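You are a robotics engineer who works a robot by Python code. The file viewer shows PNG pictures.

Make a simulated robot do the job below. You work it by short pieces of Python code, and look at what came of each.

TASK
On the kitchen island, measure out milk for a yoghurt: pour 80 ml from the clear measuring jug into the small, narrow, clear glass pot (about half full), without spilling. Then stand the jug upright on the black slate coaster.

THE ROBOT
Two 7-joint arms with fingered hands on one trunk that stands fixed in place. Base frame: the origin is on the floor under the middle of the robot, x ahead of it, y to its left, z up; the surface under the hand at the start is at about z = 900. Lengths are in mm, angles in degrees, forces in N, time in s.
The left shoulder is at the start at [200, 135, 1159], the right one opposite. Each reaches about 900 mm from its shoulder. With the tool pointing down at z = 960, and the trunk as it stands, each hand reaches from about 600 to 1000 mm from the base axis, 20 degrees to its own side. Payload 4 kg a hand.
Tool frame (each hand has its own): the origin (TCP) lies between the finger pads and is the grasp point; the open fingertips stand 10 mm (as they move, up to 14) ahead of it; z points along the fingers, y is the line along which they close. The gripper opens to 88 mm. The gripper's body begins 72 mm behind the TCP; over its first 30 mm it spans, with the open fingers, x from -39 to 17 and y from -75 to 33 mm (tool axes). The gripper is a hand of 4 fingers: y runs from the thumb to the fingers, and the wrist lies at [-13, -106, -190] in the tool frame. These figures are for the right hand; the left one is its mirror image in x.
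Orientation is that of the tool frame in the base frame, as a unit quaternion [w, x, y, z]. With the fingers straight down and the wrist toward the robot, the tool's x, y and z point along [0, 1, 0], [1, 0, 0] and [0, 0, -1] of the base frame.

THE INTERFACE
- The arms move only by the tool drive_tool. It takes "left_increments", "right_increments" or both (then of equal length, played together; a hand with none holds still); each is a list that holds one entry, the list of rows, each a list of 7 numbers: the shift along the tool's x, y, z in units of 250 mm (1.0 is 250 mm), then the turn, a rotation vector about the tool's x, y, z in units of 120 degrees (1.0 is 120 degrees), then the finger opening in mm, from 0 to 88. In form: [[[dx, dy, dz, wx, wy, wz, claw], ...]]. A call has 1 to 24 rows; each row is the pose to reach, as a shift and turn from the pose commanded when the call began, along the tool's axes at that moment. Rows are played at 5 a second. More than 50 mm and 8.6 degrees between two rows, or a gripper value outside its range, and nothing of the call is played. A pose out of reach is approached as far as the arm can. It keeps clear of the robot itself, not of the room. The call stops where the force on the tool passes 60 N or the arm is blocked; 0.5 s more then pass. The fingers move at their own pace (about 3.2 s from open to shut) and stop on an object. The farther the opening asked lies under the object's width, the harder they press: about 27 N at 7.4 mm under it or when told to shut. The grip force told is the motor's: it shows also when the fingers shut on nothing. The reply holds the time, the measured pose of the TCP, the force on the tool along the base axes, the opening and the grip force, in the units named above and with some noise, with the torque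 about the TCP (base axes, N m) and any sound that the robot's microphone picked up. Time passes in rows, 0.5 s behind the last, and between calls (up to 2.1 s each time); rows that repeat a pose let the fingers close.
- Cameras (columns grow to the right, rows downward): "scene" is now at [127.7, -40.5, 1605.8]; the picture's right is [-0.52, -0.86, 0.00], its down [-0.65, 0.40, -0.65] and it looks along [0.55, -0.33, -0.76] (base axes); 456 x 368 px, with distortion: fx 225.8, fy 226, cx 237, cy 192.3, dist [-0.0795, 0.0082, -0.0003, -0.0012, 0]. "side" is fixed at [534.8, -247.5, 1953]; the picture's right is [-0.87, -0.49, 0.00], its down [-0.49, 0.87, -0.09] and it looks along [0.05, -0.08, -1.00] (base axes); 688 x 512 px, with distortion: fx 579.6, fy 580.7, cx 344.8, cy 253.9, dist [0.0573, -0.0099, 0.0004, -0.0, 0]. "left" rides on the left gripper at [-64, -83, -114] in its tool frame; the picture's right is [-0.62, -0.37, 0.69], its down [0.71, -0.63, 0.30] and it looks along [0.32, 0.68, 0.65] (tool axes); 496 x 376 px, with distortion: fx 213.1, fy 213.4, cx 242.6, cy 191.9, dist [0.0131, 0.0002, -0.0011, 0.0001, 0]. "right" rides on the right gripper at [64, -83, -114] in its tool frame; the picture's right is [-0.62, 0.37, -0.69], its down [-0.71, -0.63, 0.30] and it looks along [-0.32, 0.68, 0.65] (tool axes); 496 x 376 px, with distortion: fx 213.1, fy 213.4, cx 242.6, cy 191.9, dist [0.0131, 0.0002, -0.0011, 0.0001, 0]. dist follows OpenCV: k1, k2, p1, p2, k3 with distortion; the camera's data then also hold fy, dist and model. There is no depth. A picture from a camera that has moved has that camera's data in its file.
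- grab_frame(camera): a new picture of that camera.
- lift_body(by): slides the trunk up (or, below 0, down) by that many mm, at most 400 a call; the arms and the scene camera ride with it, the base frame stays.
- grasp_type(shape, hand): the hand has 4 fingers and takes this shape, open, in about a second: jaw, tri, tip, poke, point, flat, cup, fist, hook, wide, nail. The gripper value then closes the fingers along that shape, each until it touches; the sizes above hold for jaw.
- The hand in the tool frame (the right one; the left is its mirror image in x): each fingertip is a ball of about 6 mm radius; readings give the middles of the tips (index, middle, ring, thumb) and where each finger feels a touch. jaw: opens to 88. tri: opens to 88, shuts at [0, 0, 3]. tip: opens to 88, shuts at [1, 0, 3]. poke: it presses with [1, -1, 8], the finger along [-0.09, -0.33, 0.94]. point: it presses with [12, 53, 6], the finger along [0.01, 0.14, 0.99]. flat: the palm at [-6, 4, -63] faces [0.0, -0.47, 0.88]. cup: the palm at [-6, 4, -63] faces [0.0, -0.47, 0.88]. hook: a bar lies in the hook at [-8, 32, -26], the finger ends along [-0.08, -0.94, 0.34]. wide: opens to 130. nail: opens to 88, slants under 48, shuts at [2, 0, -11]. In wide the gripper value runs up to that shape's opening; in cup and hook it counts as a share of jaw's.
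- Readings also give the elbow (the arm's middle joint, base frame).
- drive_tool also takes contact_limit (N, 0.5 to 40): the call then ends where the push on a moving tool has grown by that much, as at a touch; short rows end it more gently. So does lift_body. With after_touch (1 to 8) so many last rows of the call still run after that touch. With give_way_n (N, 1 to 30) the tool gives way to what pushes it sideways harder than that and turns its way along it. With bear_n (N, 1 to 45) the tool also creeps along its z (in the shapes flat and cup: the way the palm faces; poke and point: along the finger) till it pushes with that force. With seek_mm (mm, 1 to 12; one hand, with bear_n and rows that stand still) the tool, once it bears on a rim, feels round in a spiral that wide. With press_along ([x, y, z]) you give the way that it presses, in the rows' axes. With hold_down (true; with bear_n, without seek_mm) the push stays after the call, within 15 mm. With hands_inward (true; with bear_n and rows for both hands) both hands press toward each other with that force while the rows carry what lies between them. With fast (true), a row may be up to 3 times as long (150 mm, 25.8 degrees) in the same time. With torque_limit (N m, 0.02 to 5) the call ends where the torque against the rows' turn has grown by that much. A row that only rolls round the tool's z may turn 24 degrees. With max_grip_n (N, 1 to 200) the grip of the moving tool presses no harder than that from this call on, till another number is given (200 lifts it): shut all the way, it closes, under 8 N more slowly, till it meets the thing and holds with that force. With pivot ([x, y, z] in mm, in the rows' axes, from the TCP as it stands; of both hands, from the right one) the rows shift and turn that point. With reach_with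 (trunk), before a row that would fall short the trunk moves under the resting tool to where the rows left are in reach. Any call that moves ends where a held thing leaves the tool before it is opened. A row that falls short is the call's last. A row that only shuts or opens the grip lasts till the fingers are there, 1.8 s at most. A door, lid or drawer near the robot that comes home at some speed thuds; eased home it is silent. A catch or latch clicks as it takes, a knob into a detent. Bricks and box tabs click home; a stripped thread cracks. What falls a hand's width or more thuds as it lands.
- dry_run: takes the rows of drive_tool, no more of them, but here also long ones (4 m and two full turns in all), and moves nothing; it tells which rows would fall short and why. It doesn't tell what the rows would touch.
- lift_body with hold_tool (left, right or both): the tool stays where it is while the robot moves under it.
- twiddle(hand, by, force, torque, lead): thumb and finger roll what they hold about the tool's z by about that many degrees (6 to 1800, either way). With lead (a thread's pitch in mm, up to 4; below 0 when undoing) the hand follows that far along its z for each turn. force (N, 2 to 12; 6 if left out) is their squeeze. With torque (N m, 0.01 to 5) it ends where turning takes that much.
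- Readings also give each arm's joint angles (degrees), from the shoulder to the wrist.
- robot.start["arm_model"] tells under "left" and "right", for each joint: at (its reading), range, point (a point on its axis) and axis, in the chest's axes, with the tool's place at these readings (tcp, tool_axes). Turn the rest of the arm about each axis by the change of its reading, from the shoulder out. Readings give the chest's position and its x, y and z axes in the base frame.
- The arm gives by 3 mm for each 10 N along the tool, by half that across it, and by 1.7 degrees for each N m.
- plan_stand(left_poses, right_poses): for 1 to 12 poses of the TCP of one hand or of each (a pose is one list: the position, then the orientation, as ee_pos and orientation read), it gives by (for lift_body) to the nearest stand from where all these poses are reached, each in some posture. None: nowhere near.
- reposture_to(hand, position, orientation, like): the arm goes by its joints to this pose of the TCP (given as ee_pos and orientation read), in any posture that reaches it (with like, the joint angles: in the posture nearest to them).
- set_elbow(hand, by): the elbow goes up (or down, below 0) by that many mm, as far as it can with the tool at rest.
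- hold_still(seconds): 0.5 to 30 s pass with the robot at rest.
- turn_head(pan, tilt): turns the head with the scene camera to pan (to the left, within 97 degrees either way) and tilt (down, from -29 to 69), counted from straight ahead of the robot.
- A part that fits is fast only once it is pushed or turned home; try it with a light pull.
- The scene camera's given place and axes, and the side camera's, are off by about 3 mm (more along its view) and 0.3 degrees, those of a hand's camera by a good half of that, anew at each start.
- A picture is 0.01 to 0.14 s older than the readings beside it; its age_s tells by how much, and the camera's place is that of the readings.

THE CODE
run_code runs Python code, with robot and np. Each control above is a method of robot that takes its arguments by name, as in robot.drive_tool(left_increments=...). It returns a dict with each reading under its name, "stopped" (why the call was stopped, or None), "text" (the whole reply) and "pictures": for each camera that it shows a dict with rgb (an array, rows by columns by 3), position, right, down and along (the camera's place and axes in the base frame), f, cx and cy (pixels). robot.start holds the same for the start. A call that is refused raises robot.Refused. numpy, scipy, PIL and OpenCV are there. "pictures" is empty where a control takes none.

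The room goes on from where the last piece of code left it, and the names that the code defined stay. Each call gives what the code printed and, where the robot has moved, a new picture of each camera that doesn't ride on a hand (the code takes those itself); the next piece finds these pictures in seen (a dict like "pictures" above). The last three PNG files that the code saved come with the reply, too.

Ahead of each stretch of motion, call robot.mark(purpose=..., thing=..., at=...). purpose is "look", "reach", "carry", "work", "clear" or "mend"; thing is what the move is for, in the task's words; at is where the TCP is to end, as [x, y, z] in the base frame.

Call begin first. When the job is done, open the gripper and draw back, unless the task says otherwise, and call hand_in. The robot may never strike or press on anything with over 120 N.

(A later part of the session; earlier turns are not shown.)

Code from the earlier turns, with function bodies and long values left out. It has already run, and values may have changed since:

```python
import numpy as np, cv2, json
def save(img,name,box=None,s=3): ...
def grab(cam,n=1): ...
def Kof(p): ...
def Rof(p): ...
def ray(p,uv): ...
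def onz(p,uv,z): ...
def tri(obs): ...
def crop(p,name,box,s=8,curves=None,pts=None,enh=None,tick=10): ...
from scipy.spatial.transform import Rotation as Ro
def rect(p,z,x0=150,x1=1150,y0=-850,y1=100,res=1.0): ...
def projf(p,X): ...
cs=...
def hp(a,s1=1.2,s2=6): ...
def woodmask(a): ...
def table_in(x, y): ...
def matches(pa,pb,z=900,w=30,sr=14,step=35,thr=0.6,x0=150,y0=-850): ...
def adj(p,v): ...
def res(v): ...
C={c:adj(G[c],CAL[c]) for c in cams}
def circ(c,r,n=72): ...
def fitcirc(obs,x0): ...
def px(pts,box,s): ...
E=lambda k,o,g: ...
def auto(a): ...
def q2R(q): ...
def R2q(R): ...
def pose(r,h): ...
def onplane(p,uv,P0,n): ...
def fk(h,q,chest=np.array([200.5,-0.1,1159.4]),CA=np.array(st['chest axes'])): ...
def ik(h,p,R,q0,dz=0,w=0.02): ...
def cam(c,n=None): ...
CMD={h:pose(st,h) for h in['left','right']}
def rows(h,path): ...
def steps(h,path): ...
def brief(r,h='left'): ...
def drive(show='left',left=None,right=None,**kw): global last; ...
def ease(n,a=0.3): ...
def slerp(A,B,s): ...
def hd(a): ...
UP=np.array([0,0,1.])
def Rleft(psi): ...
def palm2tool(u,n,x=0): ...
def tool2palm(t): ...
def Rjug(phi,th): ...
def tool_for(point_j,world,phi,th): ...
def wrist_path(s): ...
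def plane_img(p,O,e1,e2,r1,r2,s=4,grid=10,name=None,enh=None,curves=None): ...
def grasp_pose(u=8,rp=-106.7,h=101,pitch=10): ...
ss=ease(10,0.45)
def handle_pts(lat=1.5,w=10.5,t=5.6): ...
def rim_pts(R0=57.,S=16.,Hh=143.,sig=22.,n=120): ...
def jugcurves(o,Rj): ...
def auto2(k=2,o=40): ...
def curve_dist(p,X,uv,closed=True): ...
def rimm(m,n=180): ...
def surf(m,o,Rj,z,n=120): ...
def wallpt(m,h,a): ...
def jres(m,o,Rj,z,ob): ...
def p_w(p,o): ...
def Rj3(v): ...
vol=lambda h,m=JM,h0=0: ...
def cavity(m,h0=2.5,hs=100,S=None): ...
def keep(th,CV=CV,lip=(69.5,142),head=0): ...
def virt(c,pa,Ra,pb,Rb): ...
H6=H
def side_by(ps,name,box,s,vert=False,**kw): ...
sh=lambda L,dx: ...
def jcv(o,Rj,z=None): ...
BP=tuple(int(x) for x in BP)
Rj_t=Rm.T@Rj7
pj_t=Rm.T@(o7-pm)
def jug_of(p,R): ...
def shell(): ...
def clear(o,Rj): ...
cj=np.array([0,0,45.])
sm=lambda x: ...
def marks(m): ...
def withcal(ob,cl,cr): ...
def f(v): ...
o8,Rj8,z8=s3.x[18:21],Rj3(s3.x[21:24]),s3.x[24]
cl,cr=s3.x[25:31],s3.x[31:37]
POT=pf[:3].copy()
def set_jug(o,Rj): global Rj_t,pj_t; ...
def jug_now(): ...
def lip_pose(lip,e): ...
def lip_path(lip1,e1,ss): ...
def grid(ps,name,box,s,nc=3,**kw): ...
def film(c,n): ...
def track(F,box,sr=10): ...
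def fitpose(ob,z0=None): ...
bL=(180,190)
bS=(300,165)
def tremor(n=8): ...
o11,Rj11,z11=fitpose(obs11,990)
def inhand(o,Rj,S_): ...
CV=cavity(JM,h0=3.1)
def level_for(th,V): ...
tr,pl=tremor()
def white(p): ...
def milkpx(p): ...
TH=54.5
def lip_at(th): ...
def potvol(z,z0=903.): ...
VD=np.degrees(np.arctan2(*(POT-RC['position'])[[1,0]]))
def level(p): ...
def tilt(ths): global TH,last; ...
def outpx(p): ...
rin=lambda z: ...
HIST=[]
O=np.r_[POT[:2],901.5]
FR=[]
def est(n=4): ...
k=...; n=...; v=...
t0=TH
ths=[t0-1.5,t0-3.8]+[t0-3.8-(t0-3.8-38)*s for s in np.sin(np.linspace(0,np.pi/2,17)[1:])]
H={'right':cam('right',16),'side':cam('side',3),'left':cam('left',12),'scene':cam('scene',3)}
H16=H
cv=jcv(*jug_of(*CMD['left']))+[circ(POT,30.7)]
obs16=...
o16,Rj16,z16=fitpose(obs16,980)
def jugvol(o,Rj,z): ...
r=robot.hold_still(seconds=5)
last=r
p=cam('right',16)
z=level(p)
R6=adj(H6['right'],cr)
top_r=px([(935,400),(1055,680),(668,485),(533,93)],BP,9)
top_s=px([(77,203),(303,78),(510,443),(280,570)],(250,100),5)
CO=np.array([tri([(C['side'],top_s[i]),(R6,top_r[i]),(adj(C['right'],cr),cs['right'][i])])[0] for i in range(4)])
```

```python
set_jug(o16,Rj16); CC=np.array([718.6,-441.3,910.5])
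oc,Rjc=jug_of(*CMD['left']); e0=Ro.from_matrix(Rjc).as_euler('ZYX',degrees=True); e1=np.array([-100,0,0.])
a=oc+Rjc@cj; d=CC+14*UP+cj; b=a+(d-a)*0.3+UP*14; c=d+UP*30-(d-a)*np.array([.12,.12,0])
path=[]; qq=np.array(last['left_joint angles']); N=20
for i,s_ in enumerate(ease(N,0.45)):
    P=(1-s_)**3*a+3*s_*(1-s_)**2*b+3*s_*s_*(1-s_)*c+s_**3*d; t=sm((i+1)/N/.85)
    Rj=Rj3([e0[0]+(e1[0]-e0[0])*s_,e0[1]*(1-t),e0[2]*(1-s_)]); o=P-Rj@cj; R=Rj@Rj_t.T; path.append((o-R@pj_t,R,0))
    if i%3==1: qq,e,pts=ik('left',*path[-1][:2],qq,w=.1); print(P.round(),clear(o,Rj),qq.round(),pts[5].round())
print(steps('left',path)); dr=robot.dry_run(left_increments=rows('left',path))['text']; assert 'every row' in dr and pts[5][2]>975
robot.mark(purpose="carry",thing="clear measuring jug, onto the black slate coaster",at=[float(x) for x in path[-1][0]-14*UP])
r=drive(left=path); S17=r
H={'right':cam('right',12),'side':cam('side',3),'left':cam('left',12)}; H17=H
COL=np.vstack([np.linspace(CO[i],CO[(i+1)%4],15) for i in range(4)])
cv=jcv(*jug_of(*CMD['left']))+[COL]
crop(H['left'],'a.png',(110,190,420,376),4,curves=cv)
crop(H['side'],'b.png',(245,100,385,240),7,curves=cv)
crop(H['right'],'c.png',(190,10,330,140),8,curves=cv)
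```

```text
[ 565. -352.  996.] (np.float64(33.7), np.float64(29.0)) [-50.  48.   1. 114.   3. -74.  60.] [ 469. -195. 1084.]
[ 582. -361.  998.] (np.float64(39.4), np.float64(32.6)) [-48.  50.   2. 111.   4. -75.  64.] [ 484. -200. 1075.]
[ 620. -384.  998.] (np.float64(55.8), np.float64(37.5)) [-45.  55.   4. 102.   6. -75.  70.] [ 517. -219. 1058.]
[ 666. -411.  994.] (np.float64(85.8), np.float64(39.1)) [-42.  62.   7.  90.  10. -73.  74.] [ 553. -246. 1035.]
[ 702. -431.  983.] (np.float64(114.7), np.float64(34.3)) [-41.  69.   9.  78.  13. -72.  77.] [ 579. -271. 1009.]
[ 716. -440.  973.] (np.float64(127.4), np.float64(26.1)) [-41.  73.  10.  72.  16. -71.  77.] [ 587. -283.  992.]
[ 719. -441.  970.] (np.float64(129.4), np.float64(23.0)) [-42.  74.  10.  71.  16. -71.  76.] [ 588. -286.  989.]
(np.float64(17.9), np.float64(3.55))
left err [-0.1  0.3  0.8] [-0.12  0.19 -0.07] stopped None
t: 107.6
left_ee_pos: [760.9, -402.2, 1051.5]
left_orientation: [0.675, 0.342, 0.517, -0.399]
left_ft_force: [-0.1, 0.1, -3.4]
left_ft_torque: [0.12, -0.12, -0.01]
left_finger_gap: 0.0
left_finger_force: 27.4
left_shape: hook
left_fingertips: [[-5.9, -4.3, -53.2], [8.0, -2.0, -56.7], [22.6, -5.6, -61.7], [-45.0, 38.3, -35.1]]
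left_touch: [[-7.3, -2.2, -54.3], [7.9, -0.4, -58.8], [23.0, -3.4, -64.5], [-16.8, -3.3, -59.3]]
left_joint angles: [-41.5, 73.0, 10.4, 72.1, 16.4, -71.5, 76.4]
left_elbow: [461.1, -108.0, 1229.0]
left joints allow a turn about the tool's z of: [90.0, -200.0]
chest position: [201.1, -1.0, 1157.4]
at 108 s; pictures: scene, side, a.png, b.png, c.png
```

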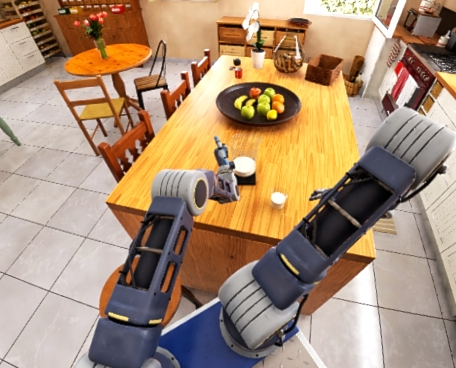

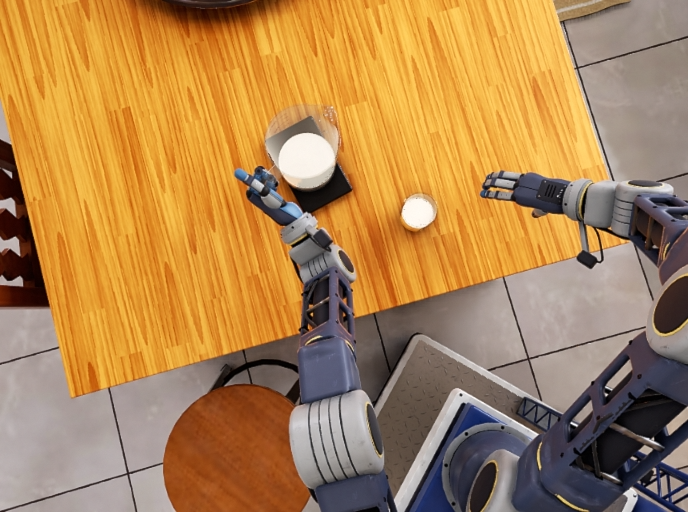

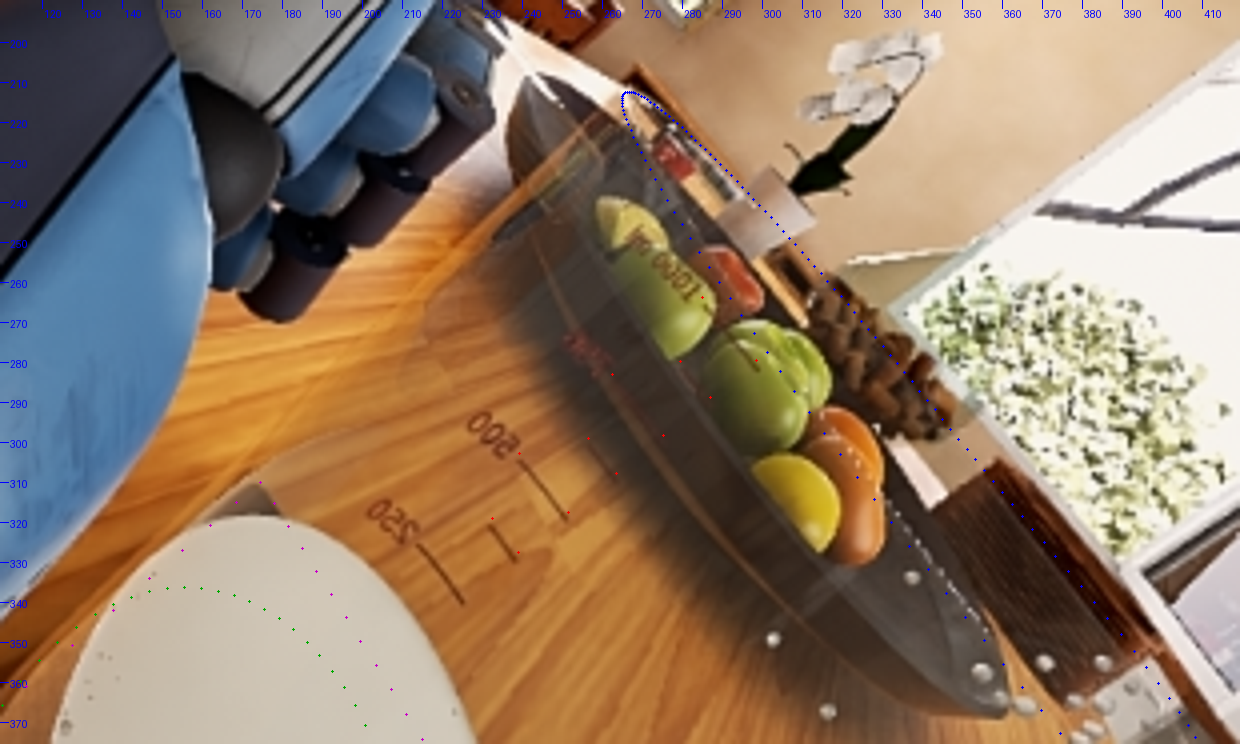

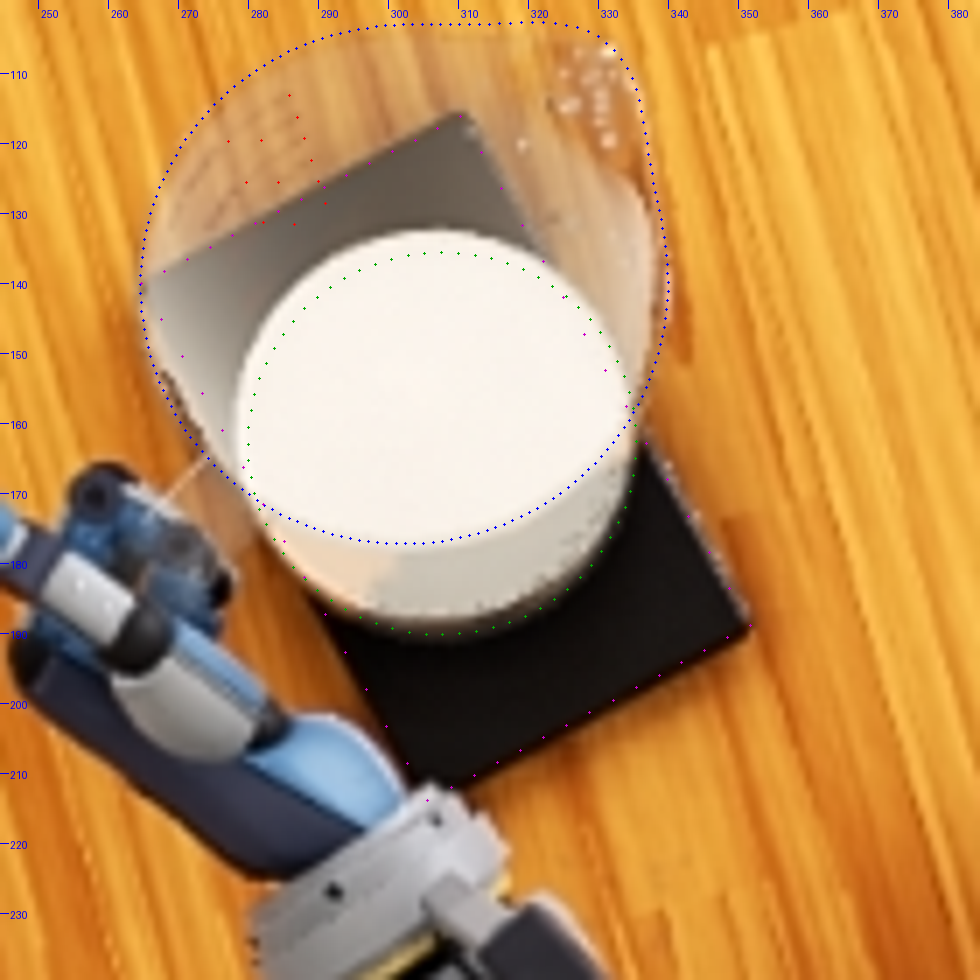

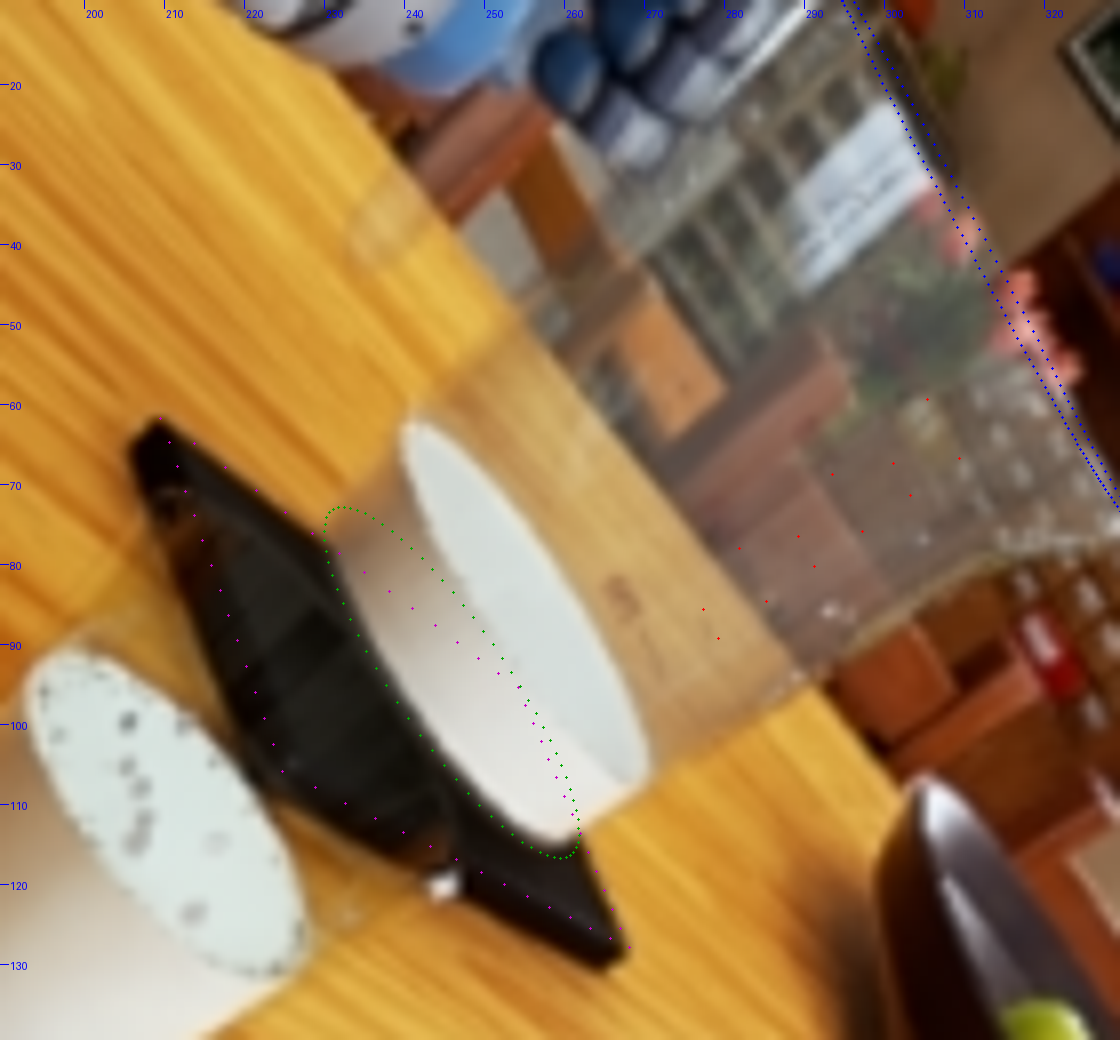

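```python
pc,Rc=CMD['left']
robot.mark(purpose="carry",thing="clear measuring jug, onto the black slate coaster",at=[float(x) for x in pc-15*UP])
path=[(pc-UP*z,Rc,0) for z in(1.5,4.5,8,10.5,12,13.2,14.2,15,15.8,16.6,17.4)]
r=drive(left=path,contact_limit=3.0); S18=r
print((pose(r,'left')[0]-pose(S17,'left')[0]).round(1))
H={'right':cam('right',12),'side':cam('side',3),'left':cam('left',12)}; H18=H
cv=jcv(CC,Rj3([-100,0,0]))+[COL]
crop(H['left'],'a.png',(110,190,420,376),3,curves=cv)
crop(H['side'],'b.png',(245,100,385,240),5,curves=cv)
crop(H['right'],'c.png',(190,10,330,140),7,curves=cv)
```

```text
left err [-1.3  0.1  8.5] [ 0.02  0.1  -0.05] stopped stopped in row 7 (left hand): the force on the tool changed by as much as was asked; the commanded pose now lies on the row's line, as far along as the tool got
t: 109.5
left_ee_pos: [759.7, -402.4, 1041.8]
left_orientation: [0.675, 0.343, 0.517, -0.398]
left_ft_force: [0.2, 0.2, -2.2]
left_ft_torque: [-0.01, -0.08, -0.03]
left_finger_gap: 0.0
left_finger_force: 26.4
left_shape: hook
left_fingertips: [[-5.9, -4.3, -53.2], [8.0, -2.0, -56.7], [22.6, -5.6, -61.7], [-45.0, 38.3, -35.1]]
left_touch: [[-7.6, -0.7, -55.5], [8.2, 0.3, -59.2], [23.1, -3.2, -63.8], [-17.7, -3.3, -59.6]]
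left_joint angles: [-41.5, 74.5, 10.3, 70.9, 16.1, -71.8, 76.5]
left_elbow: [464.0, -108.1, 1215.9]
left joints allow a turn about the tool's z of: [80.0, -190.0]
chest position: [201.0, -0.9, 1157.4]
stopped in row 7 (left hand): the force on the tool changed by as much as was asked; the commanded pose now lies on the row's line, as far along as the tool got
[-1.2 -0.2 -9.7]
at 109 s; pictures: scene, side, a.png, b.png, c.png
```

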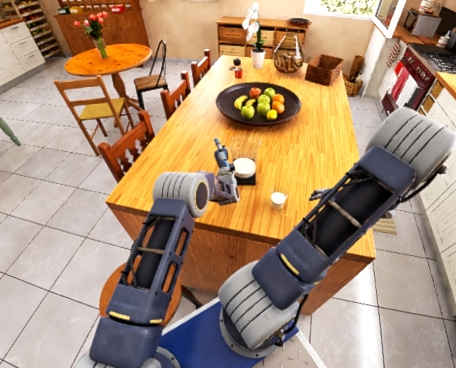

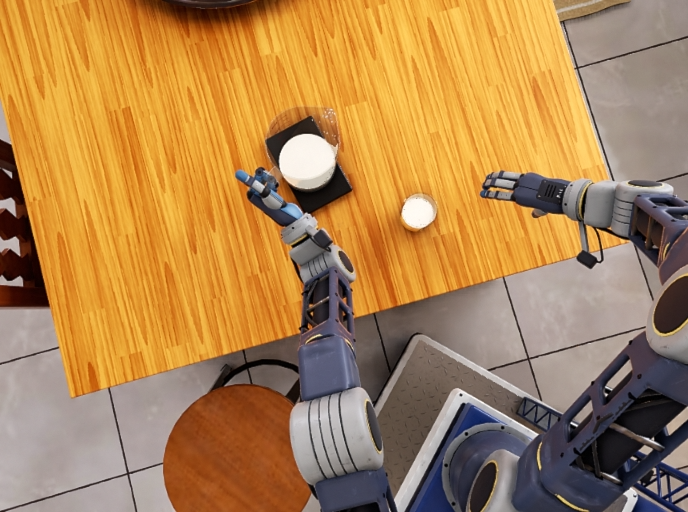

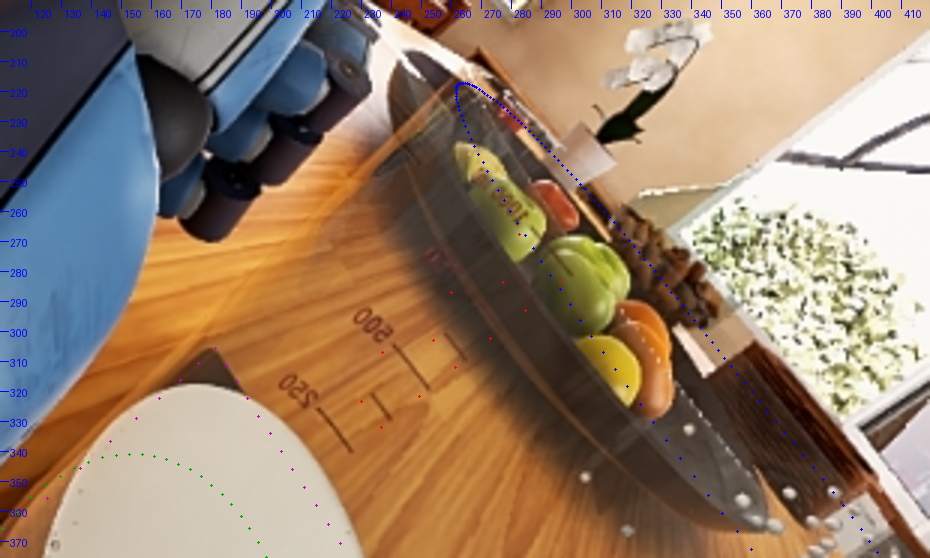

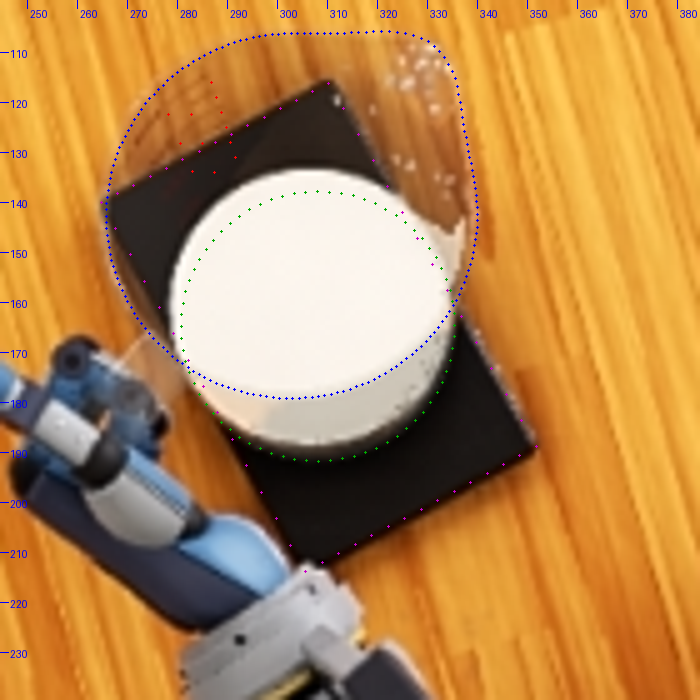

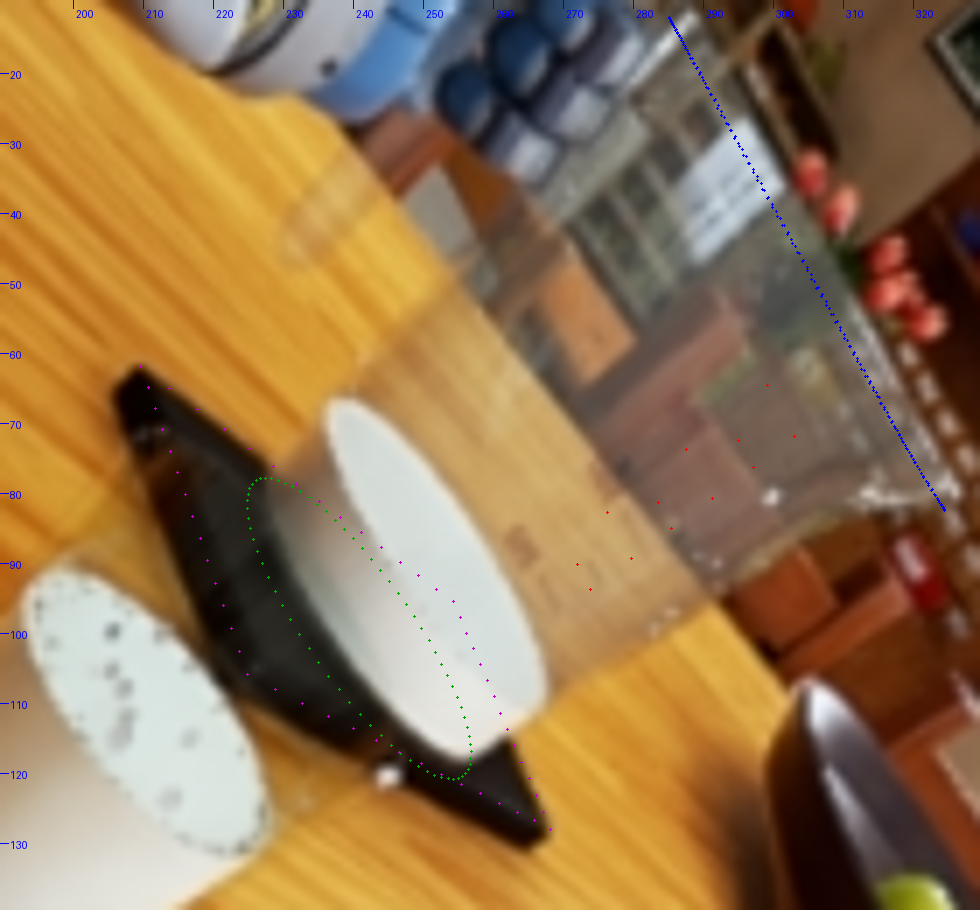

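```python
CMD['left']=(pc-UP*10.0,Rc)
p1,R1=CMD['left']; piv=CC+48*hd(-100)+3*UP
def about(p,R,piv,rv): D=Ro.from_rotvec(np.radians(rv)).as_matrix(); return piv+D@(p-piv),D@R
path=[]
for s_ in(.3,.7,1,1,1,1,1,1):
    p,R=about(p1,R1,piv,hd(-190)*0.6*s_); path.append((p+UP*(-0.8*s_),R,0))
print(path[-1][0]-p1)
r=drive(left=path); S19=r
H={'right':cam('right',12),'side':cam('side',3),'left':cam('left',12)}; H19=H
cv=jcv(CC+2*UP,Rj3([-100,0,0]))+[COL]
crop(H['right'],'c.png',(190,10,330,140),7,curves=cv)
```

```text
[ 0.23041964  1.3067747  -1.78680743]
left err [-1.   0.8  2.1] [-0.01  0.11  0.01] stopped None
t: 111.1
left_ee_pos: [760.3, -400.4, 1041.0]
left_orientation: [0.677, 0.339, 0.516, -0.401]
left_ft_force: [0.6, 1.1, 2.7]
left_mean force: [-0.09, 0.17, 2.47]
left_ft_torque: [0.23, 0.01, -0.01]
left_finger_gap: 0.0
left_finger_force: 26.4
left_shape: hook
left_fingertips: [[-5.9, -4.3, -53.2], [8.0, -2.0, -56.7], [22.6, -5.6, -61.7], [-45.0, 38.3, -35.1]]
left_touch: [[-7.3, -0.8, -54.7], [7.3, 0.2, -58.7], [22.9, -2.5, -64.7], [-16.7, -2.5, -59.3]]
left_joint angles: [-41.4, 74.7, 10.5, 70.9, 16.0, -72.1, 77.0]
left_elbow: [463.9, -107.0, 1218.1]
left joints allow a turn about the tool's z of: [80.0, -190.0]
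chest position: [200.9, -0.8, 1157.5]
at 111 s; pictures: scene, side, c.png
```

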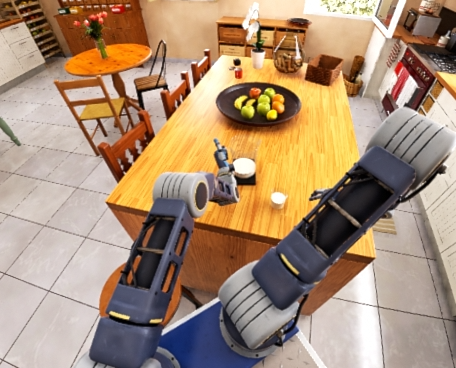

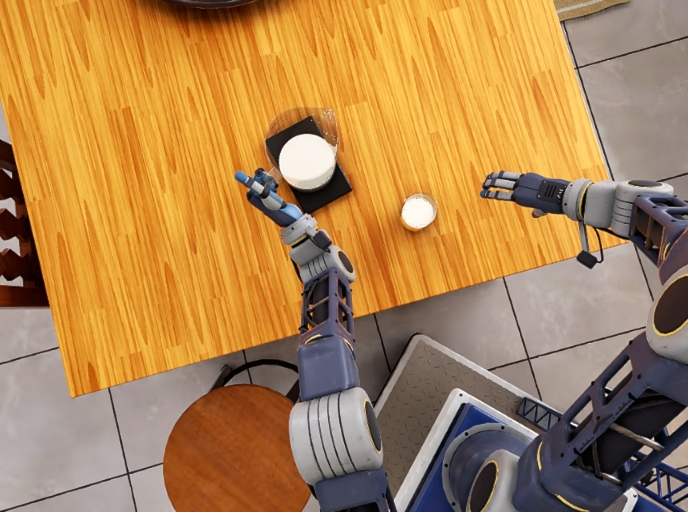

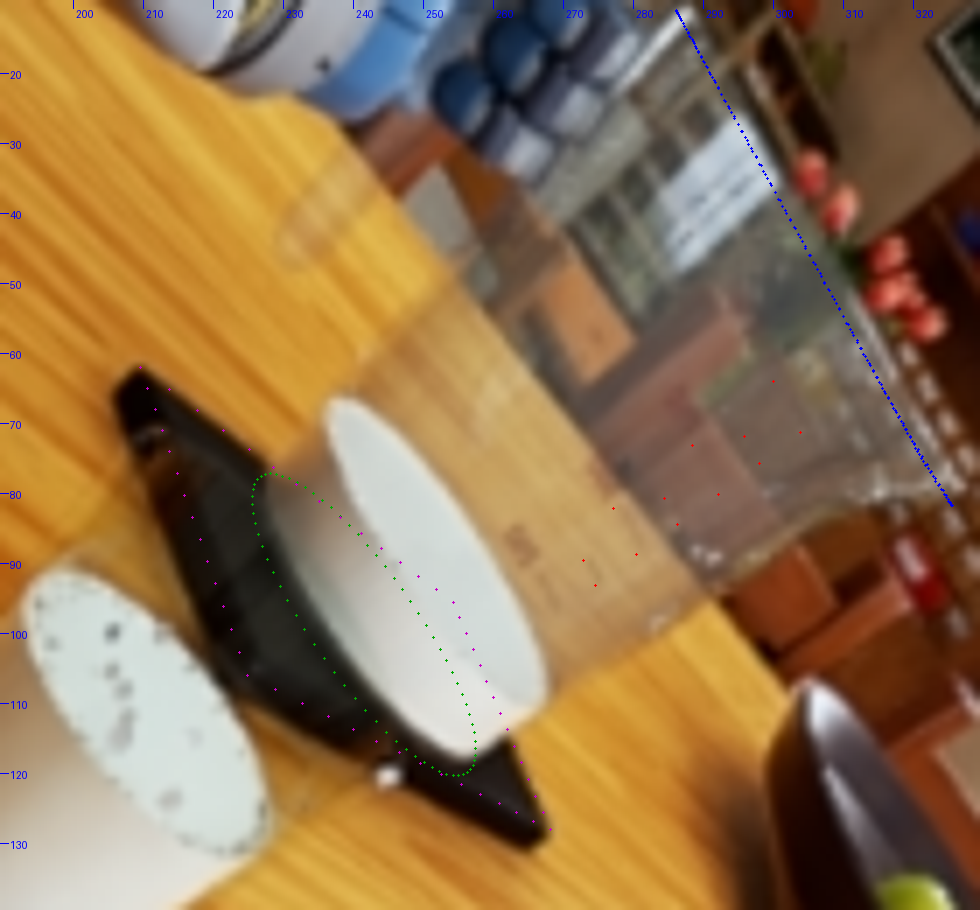

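```python
p1,R1=CMD['left']
robot.mark(purpose="clear",thing="handle of the clear measuring jug",at=[float(x) for x in p1])
path=[(p1+UP*0.7,R1,g) for g in(6,12,16,20,20,20,20)]
r=drive(left=path); S20=r
H={'right':cam('right',12),'side':cam('side',3),'left':cam('left',12)}; H20=H
oJ,RJ=CC+3*UP,Rj3([-100,0,0]); cv=jcv(oJ,RJ)+[COL]
pm,Rm=pose(r,'left'); print(tool2palm(np.array(r['left_fingertips'])).round(1).tolist(),((np.array(r['left_fingertips'])@Rm.T+pm-oJ)@RJ).round(1).tolist())
crop(H['left'],'a.png',(110,140,420,376),3.5,curves=cv)
crop(H['side'],'b.png',(225,95,375,240),6,curves=cv)
crop(H['right'],'c.png',(190,0,330,140),7,curves=cv)
```

```text
left err [-0.5  0.1  1. ] [ 0.11  0.12 -0.1 ] stopped None
t: 114.2
left_ee_pos: [760.8, -401.1, 1040.6]
left_orientation: [0.676, 0.34, 0.516, -0.401]
left_ft_force: [1.1, 1.0, -0.3]
left_mean force: [0.08, 0.75, -0.73]
left_ft_torque: [0.01, -0.01, -0.02]
left_finger_gap: 8.9
left_finger_force: 0.1
left_shape: hook
left_fingertips: [[-5.4, 4.2, -36.7], [7.9, 5.6, -35.8], [22.5, 1.8, -37.8], [-41.4, 41.0, -35.0]]
left_touch: [[-11.3, 4.8, -37.3], -, -, -]
left_joint angles: [-41.4, 74.8, 10.5, 70.9, 16.0, -72.2, 77.0]
left_elbow: [465.0, -104.6, 1217.0]
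left joints allow a turn about the tool's z of: [80.0, -190.0]
chest position: [201.0, -0.9, 1157.4]
[[-5.4, 12.6, 23.1], [7.9, 14.2, 23.2], [22.5, 9.9, 23.3], [-41.4, 45.8, 7.3]] [[-79.2, 16.1, 123.9], [-77.1, 20.0, 111.2], [-74.1, 18.4, 96.4], [-105.6, 40.2, 160.9]]
at 114 s; pictures: scene, side, a.png, b.png, c.png
```

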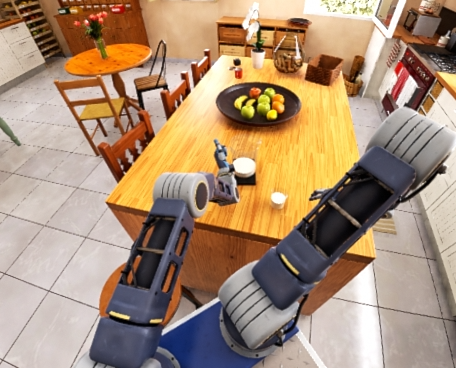

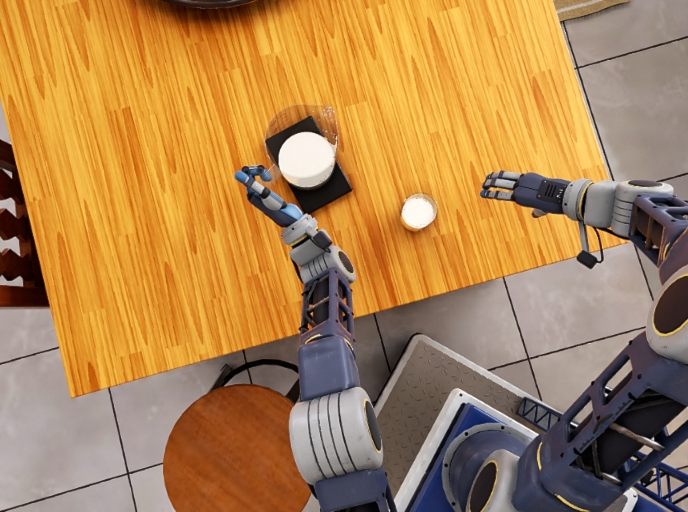

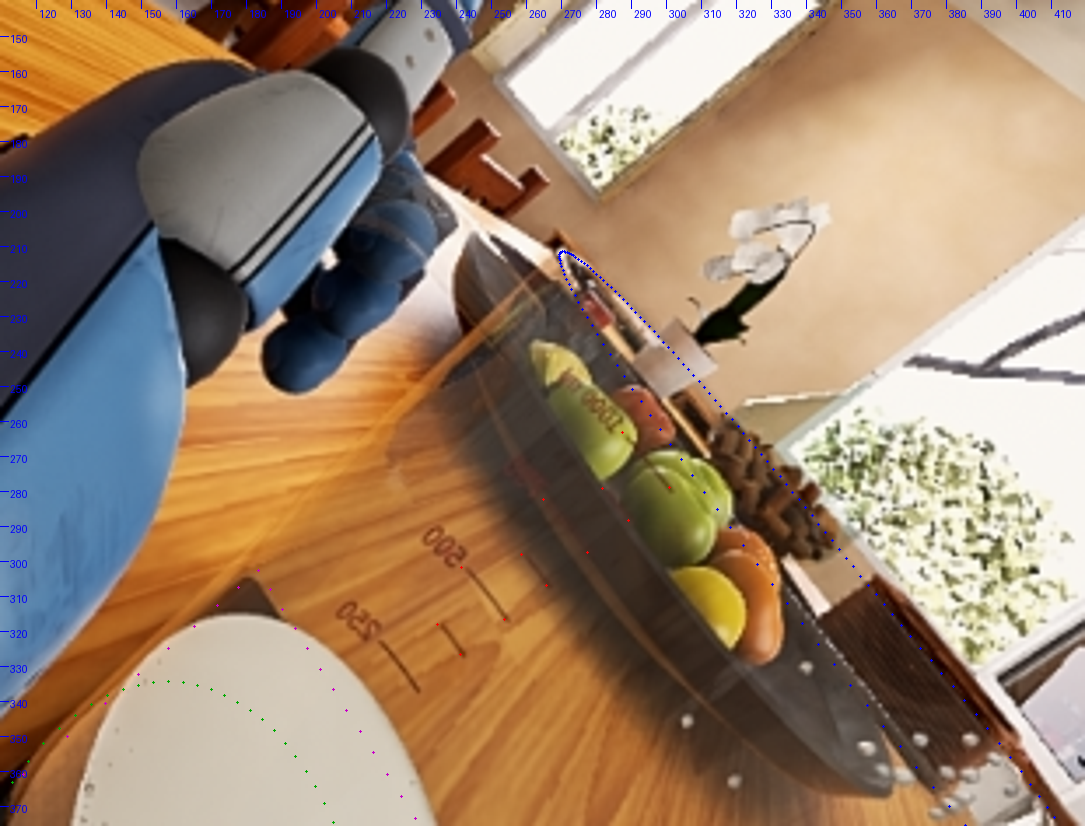

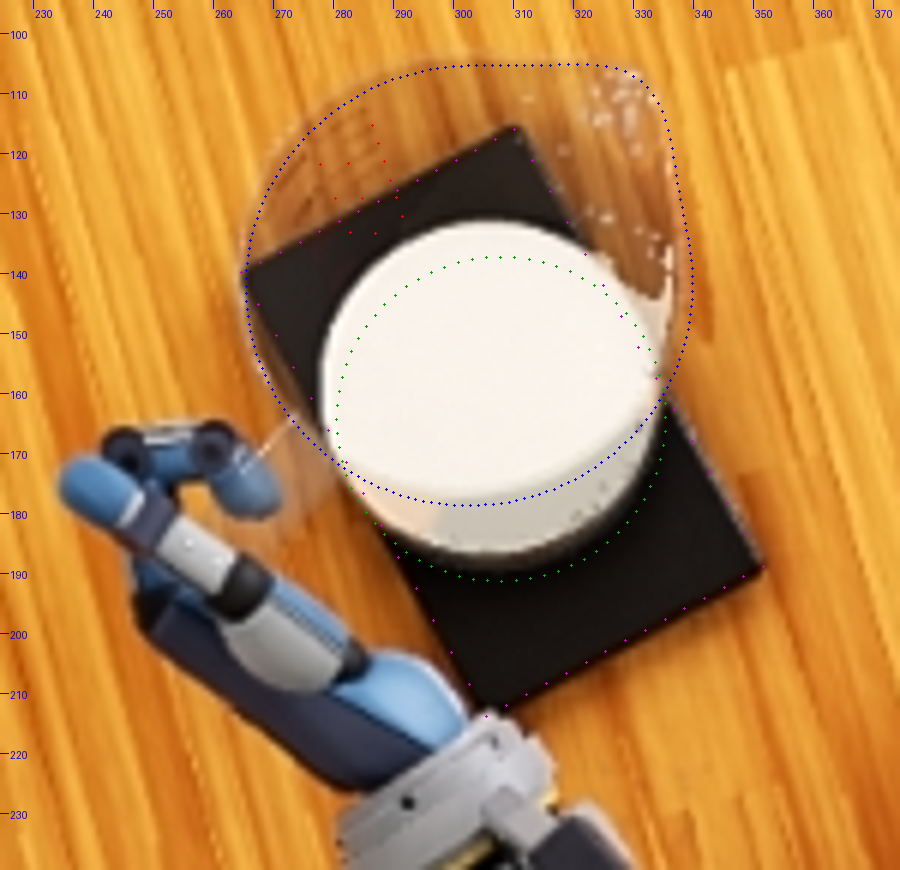

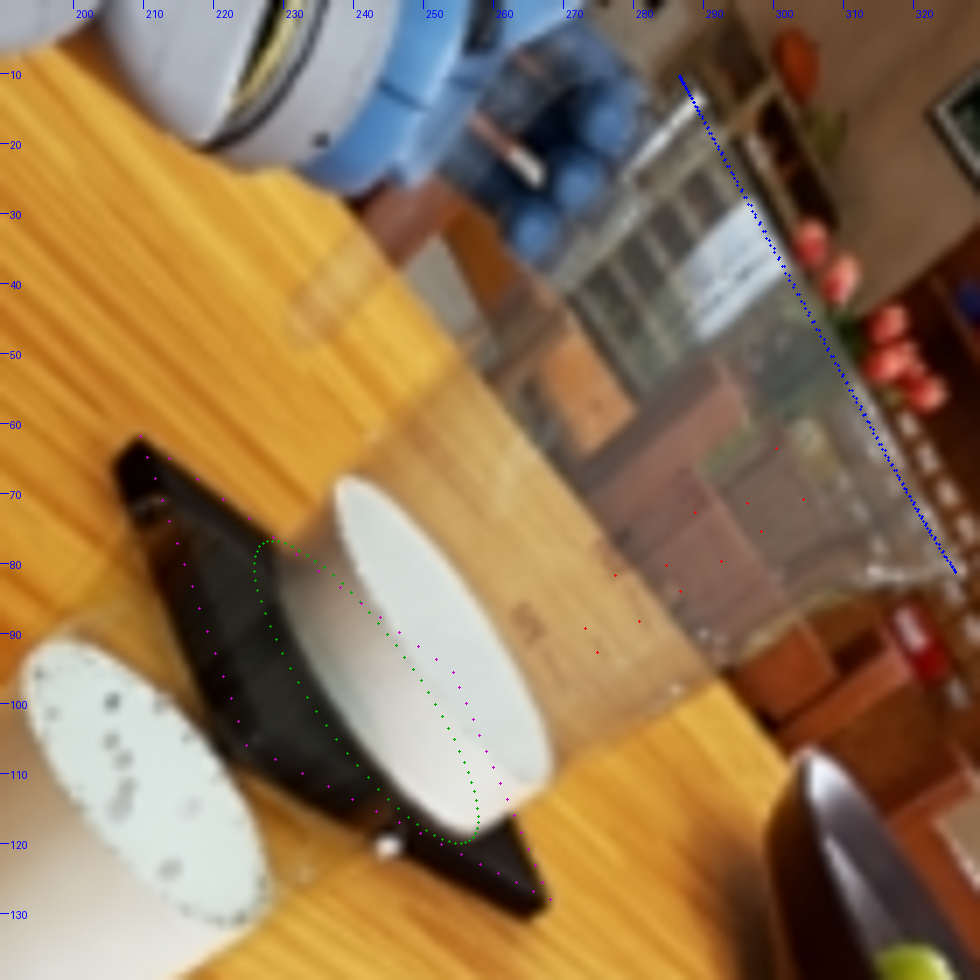

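```python
p1,R1=CMD['left']; p2=p1-5*UP; pe=p2+hd(85)*150+UP*130; cb=p2+hd(80)*110
robot.mark(purpose="clear",thing="handle of the clear measuring jug",at=[float(x) for x in pe])
path=[(p1-UP*z,R1,g) for z,g in((1.5,24),(4,32),(5,44),(5,56),(5,68),(5,80),(5,88))]
r=drive(left=path,show=None); tp=tool2palm(np.array(r['left_fingertips'])); print(tp.round(1).tolist(),r.get('left_touch'))
assert tp[:3,1].min()>28 and 'left_touch' not in r['text']
ss=ease(14,0.45); q1,Q1=CMD['right']; qe=q1+np.array([-25,-10,150.])
pl=[((1-s)**2*p2+2*s*(1-s)*cb+s*s*pe,R1,88) for s in ss]; prr=[(q1+(qe-q1)*s,Q1,88) for s in ss]
dr=robot.dry_run(left_increments=rows('left',pl),right_increments=rows('right',prr))['text']; print(dr); assert 'every row' in dr
r=drive(left=pl,right=prr,show='both')
H={'right':cam('right',16),'side':cam('side',3),'left':cam('left',12),'scene':cam('scene',3)}; H21=H
crop(H['side'],'a.png',(240,85,480,300),5)
crop(H['right'],'b.png',(90,20,330,210),5)
crop(H['scene'],'c.png',(200,120,320,230),9)
```

```text
left err [-0.8 -0.2  1.9] [ 0.2   0.25 -0.11] stopped None
[[-5.9, 44.4, 31.7], [7.9, 48.8, 34.7], [24.4, 42.9, 33.1], [-41.4, 45.8, 7.3]] [None, None, None, [-17.8, 2.6, -54.4]]
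Traceback (most recent call last):
  File "code46", line 6, in <module>
    assert tp[:3,1].min()>28 and 'left_touch' not in r['text']
           ^^^^^^^^^^^^^^^^^^^^^^^^^^^^^^^^^^^^^^^^^^^^^^^^^^^
AssertionError
at 117 s; pictures: scene, side
```

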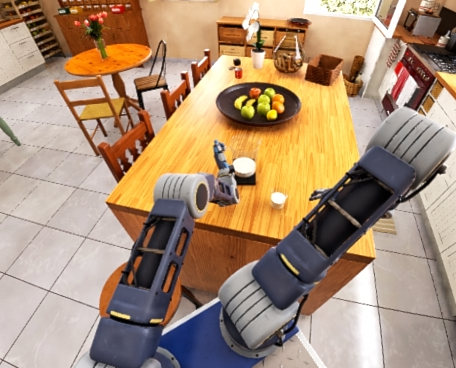

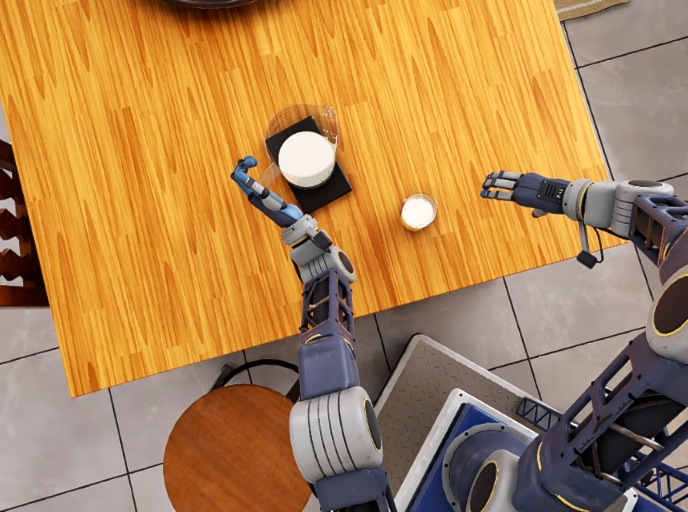

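```python
ss=ease(14,0.45); q1,Q1=CMD['right']; qe=q1+np.array([-25,-10,150.])
pl=[((1-s)**2*p2+2*s*(1-s)*cb+s*s*pe,R1,88) for s in ss]; prr=[(q1+(qe-q1)*s,Q1,88) for s in ss]
dr=robot.dry_run(left_increments=rows('left',pl),right_increments=rows('right',prr))['text']; print(dr); assert 'every row' in dr
robot.mark(purpose="clear",thing="clear measuring jug and small glass pot",at=[float(x) for x in pe])
r=drive(left=pl,right=prr,show='both')
H={'right':cam('right',16),'side':cam('side',3),'left':cam('left',12),'scene':cam('scene',3)}; H21=H
crop(H['side'],'a.png',(240,85,480,300),5)
crop(H['right'],'b.png',(90,20,330,210),5,curves=[circ((POT[0],POT[1],940),rin(940),36)])
crop(H['scene'],'c.png',(200,120,320,230),9)
```

```text
every row is in reach
left fingertips at the last pose, as now bent (base frame): [[792.0, -225.0, 1169.0], [799.0, -231.0, 1157.0], [795.0, -233.0, 1141.0], [789.0, -194.0, 1199.0]]
right fingertips at the last pose, as now bent (base frame): [[395.0, -547.0, 1118.0], [398.0, -561.0, 1117.0], [400.0, -575.0, 1120.0], [300.0, -566.0, 1099.0]]
left err [-0.3  0.1  0.4] [ 0.08  0.24 -0.  ] stopped None
right err [-2.2  2.   2.9] [0.04 0.21 0.09] stopped None
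t: 119.9
left_ee_pos: [774.0, -251.7, 1165.0]
left_orientation: [0.676, 0.339, 0.517, -0.401]
left_ft_force: [-1.0, 0.5, 0.6]
left_ft_torque: [-0.01, -0.02, 0.01]
left_finger_gap: 39.7
left_finger_force: 0.0
left_shape: hook
left_fingertips: [[-5.9, 28.2, -14.1], [7.9, 30.7, -9.4], [24.4, 26.3, -13.6], [-42.4, 41.8, -34.9]]
left_joint angles: [-29.0, 49.1, 6.9, 102.5, 6.4, -74.7, 87.9]
left_elbow: [455.7, -8.4, 1363.2]
right_ee_pos: [347.8, -558.0, 1110.9]
right_orientation: [0.067, 0.652, 0.751, 0.077]
right_ft_force: [0.1, -0.7, -0.3]
right_ft_torque: [0.0, -0.01, 0.03]
right_finger_gap: 87.8
right_finger_force: 0.0
right_shape: jaw
right_fingertips: [[5.1, 48.9, 2.2], [-9.5, 50.3, 3.3], [-23.3, 50.2, -0.4], [0.5, -49.9, 0.9]]
right_joint angles: [87.5, 26.5, -2.0, 106.0, 54.4, 68.4, -128.5]
right_elbow: [206.8, -327.8, 1463.4]
left joints allow a turn about the tool's z of: [270.0, -250.0]
right joints allow a turn about the tool's z of: [80.0, -140.0]
chest position: [201.0, -0.6, 1157.3]
at 120 s; pictures: scene, side, a.png, b.png, c.png
```

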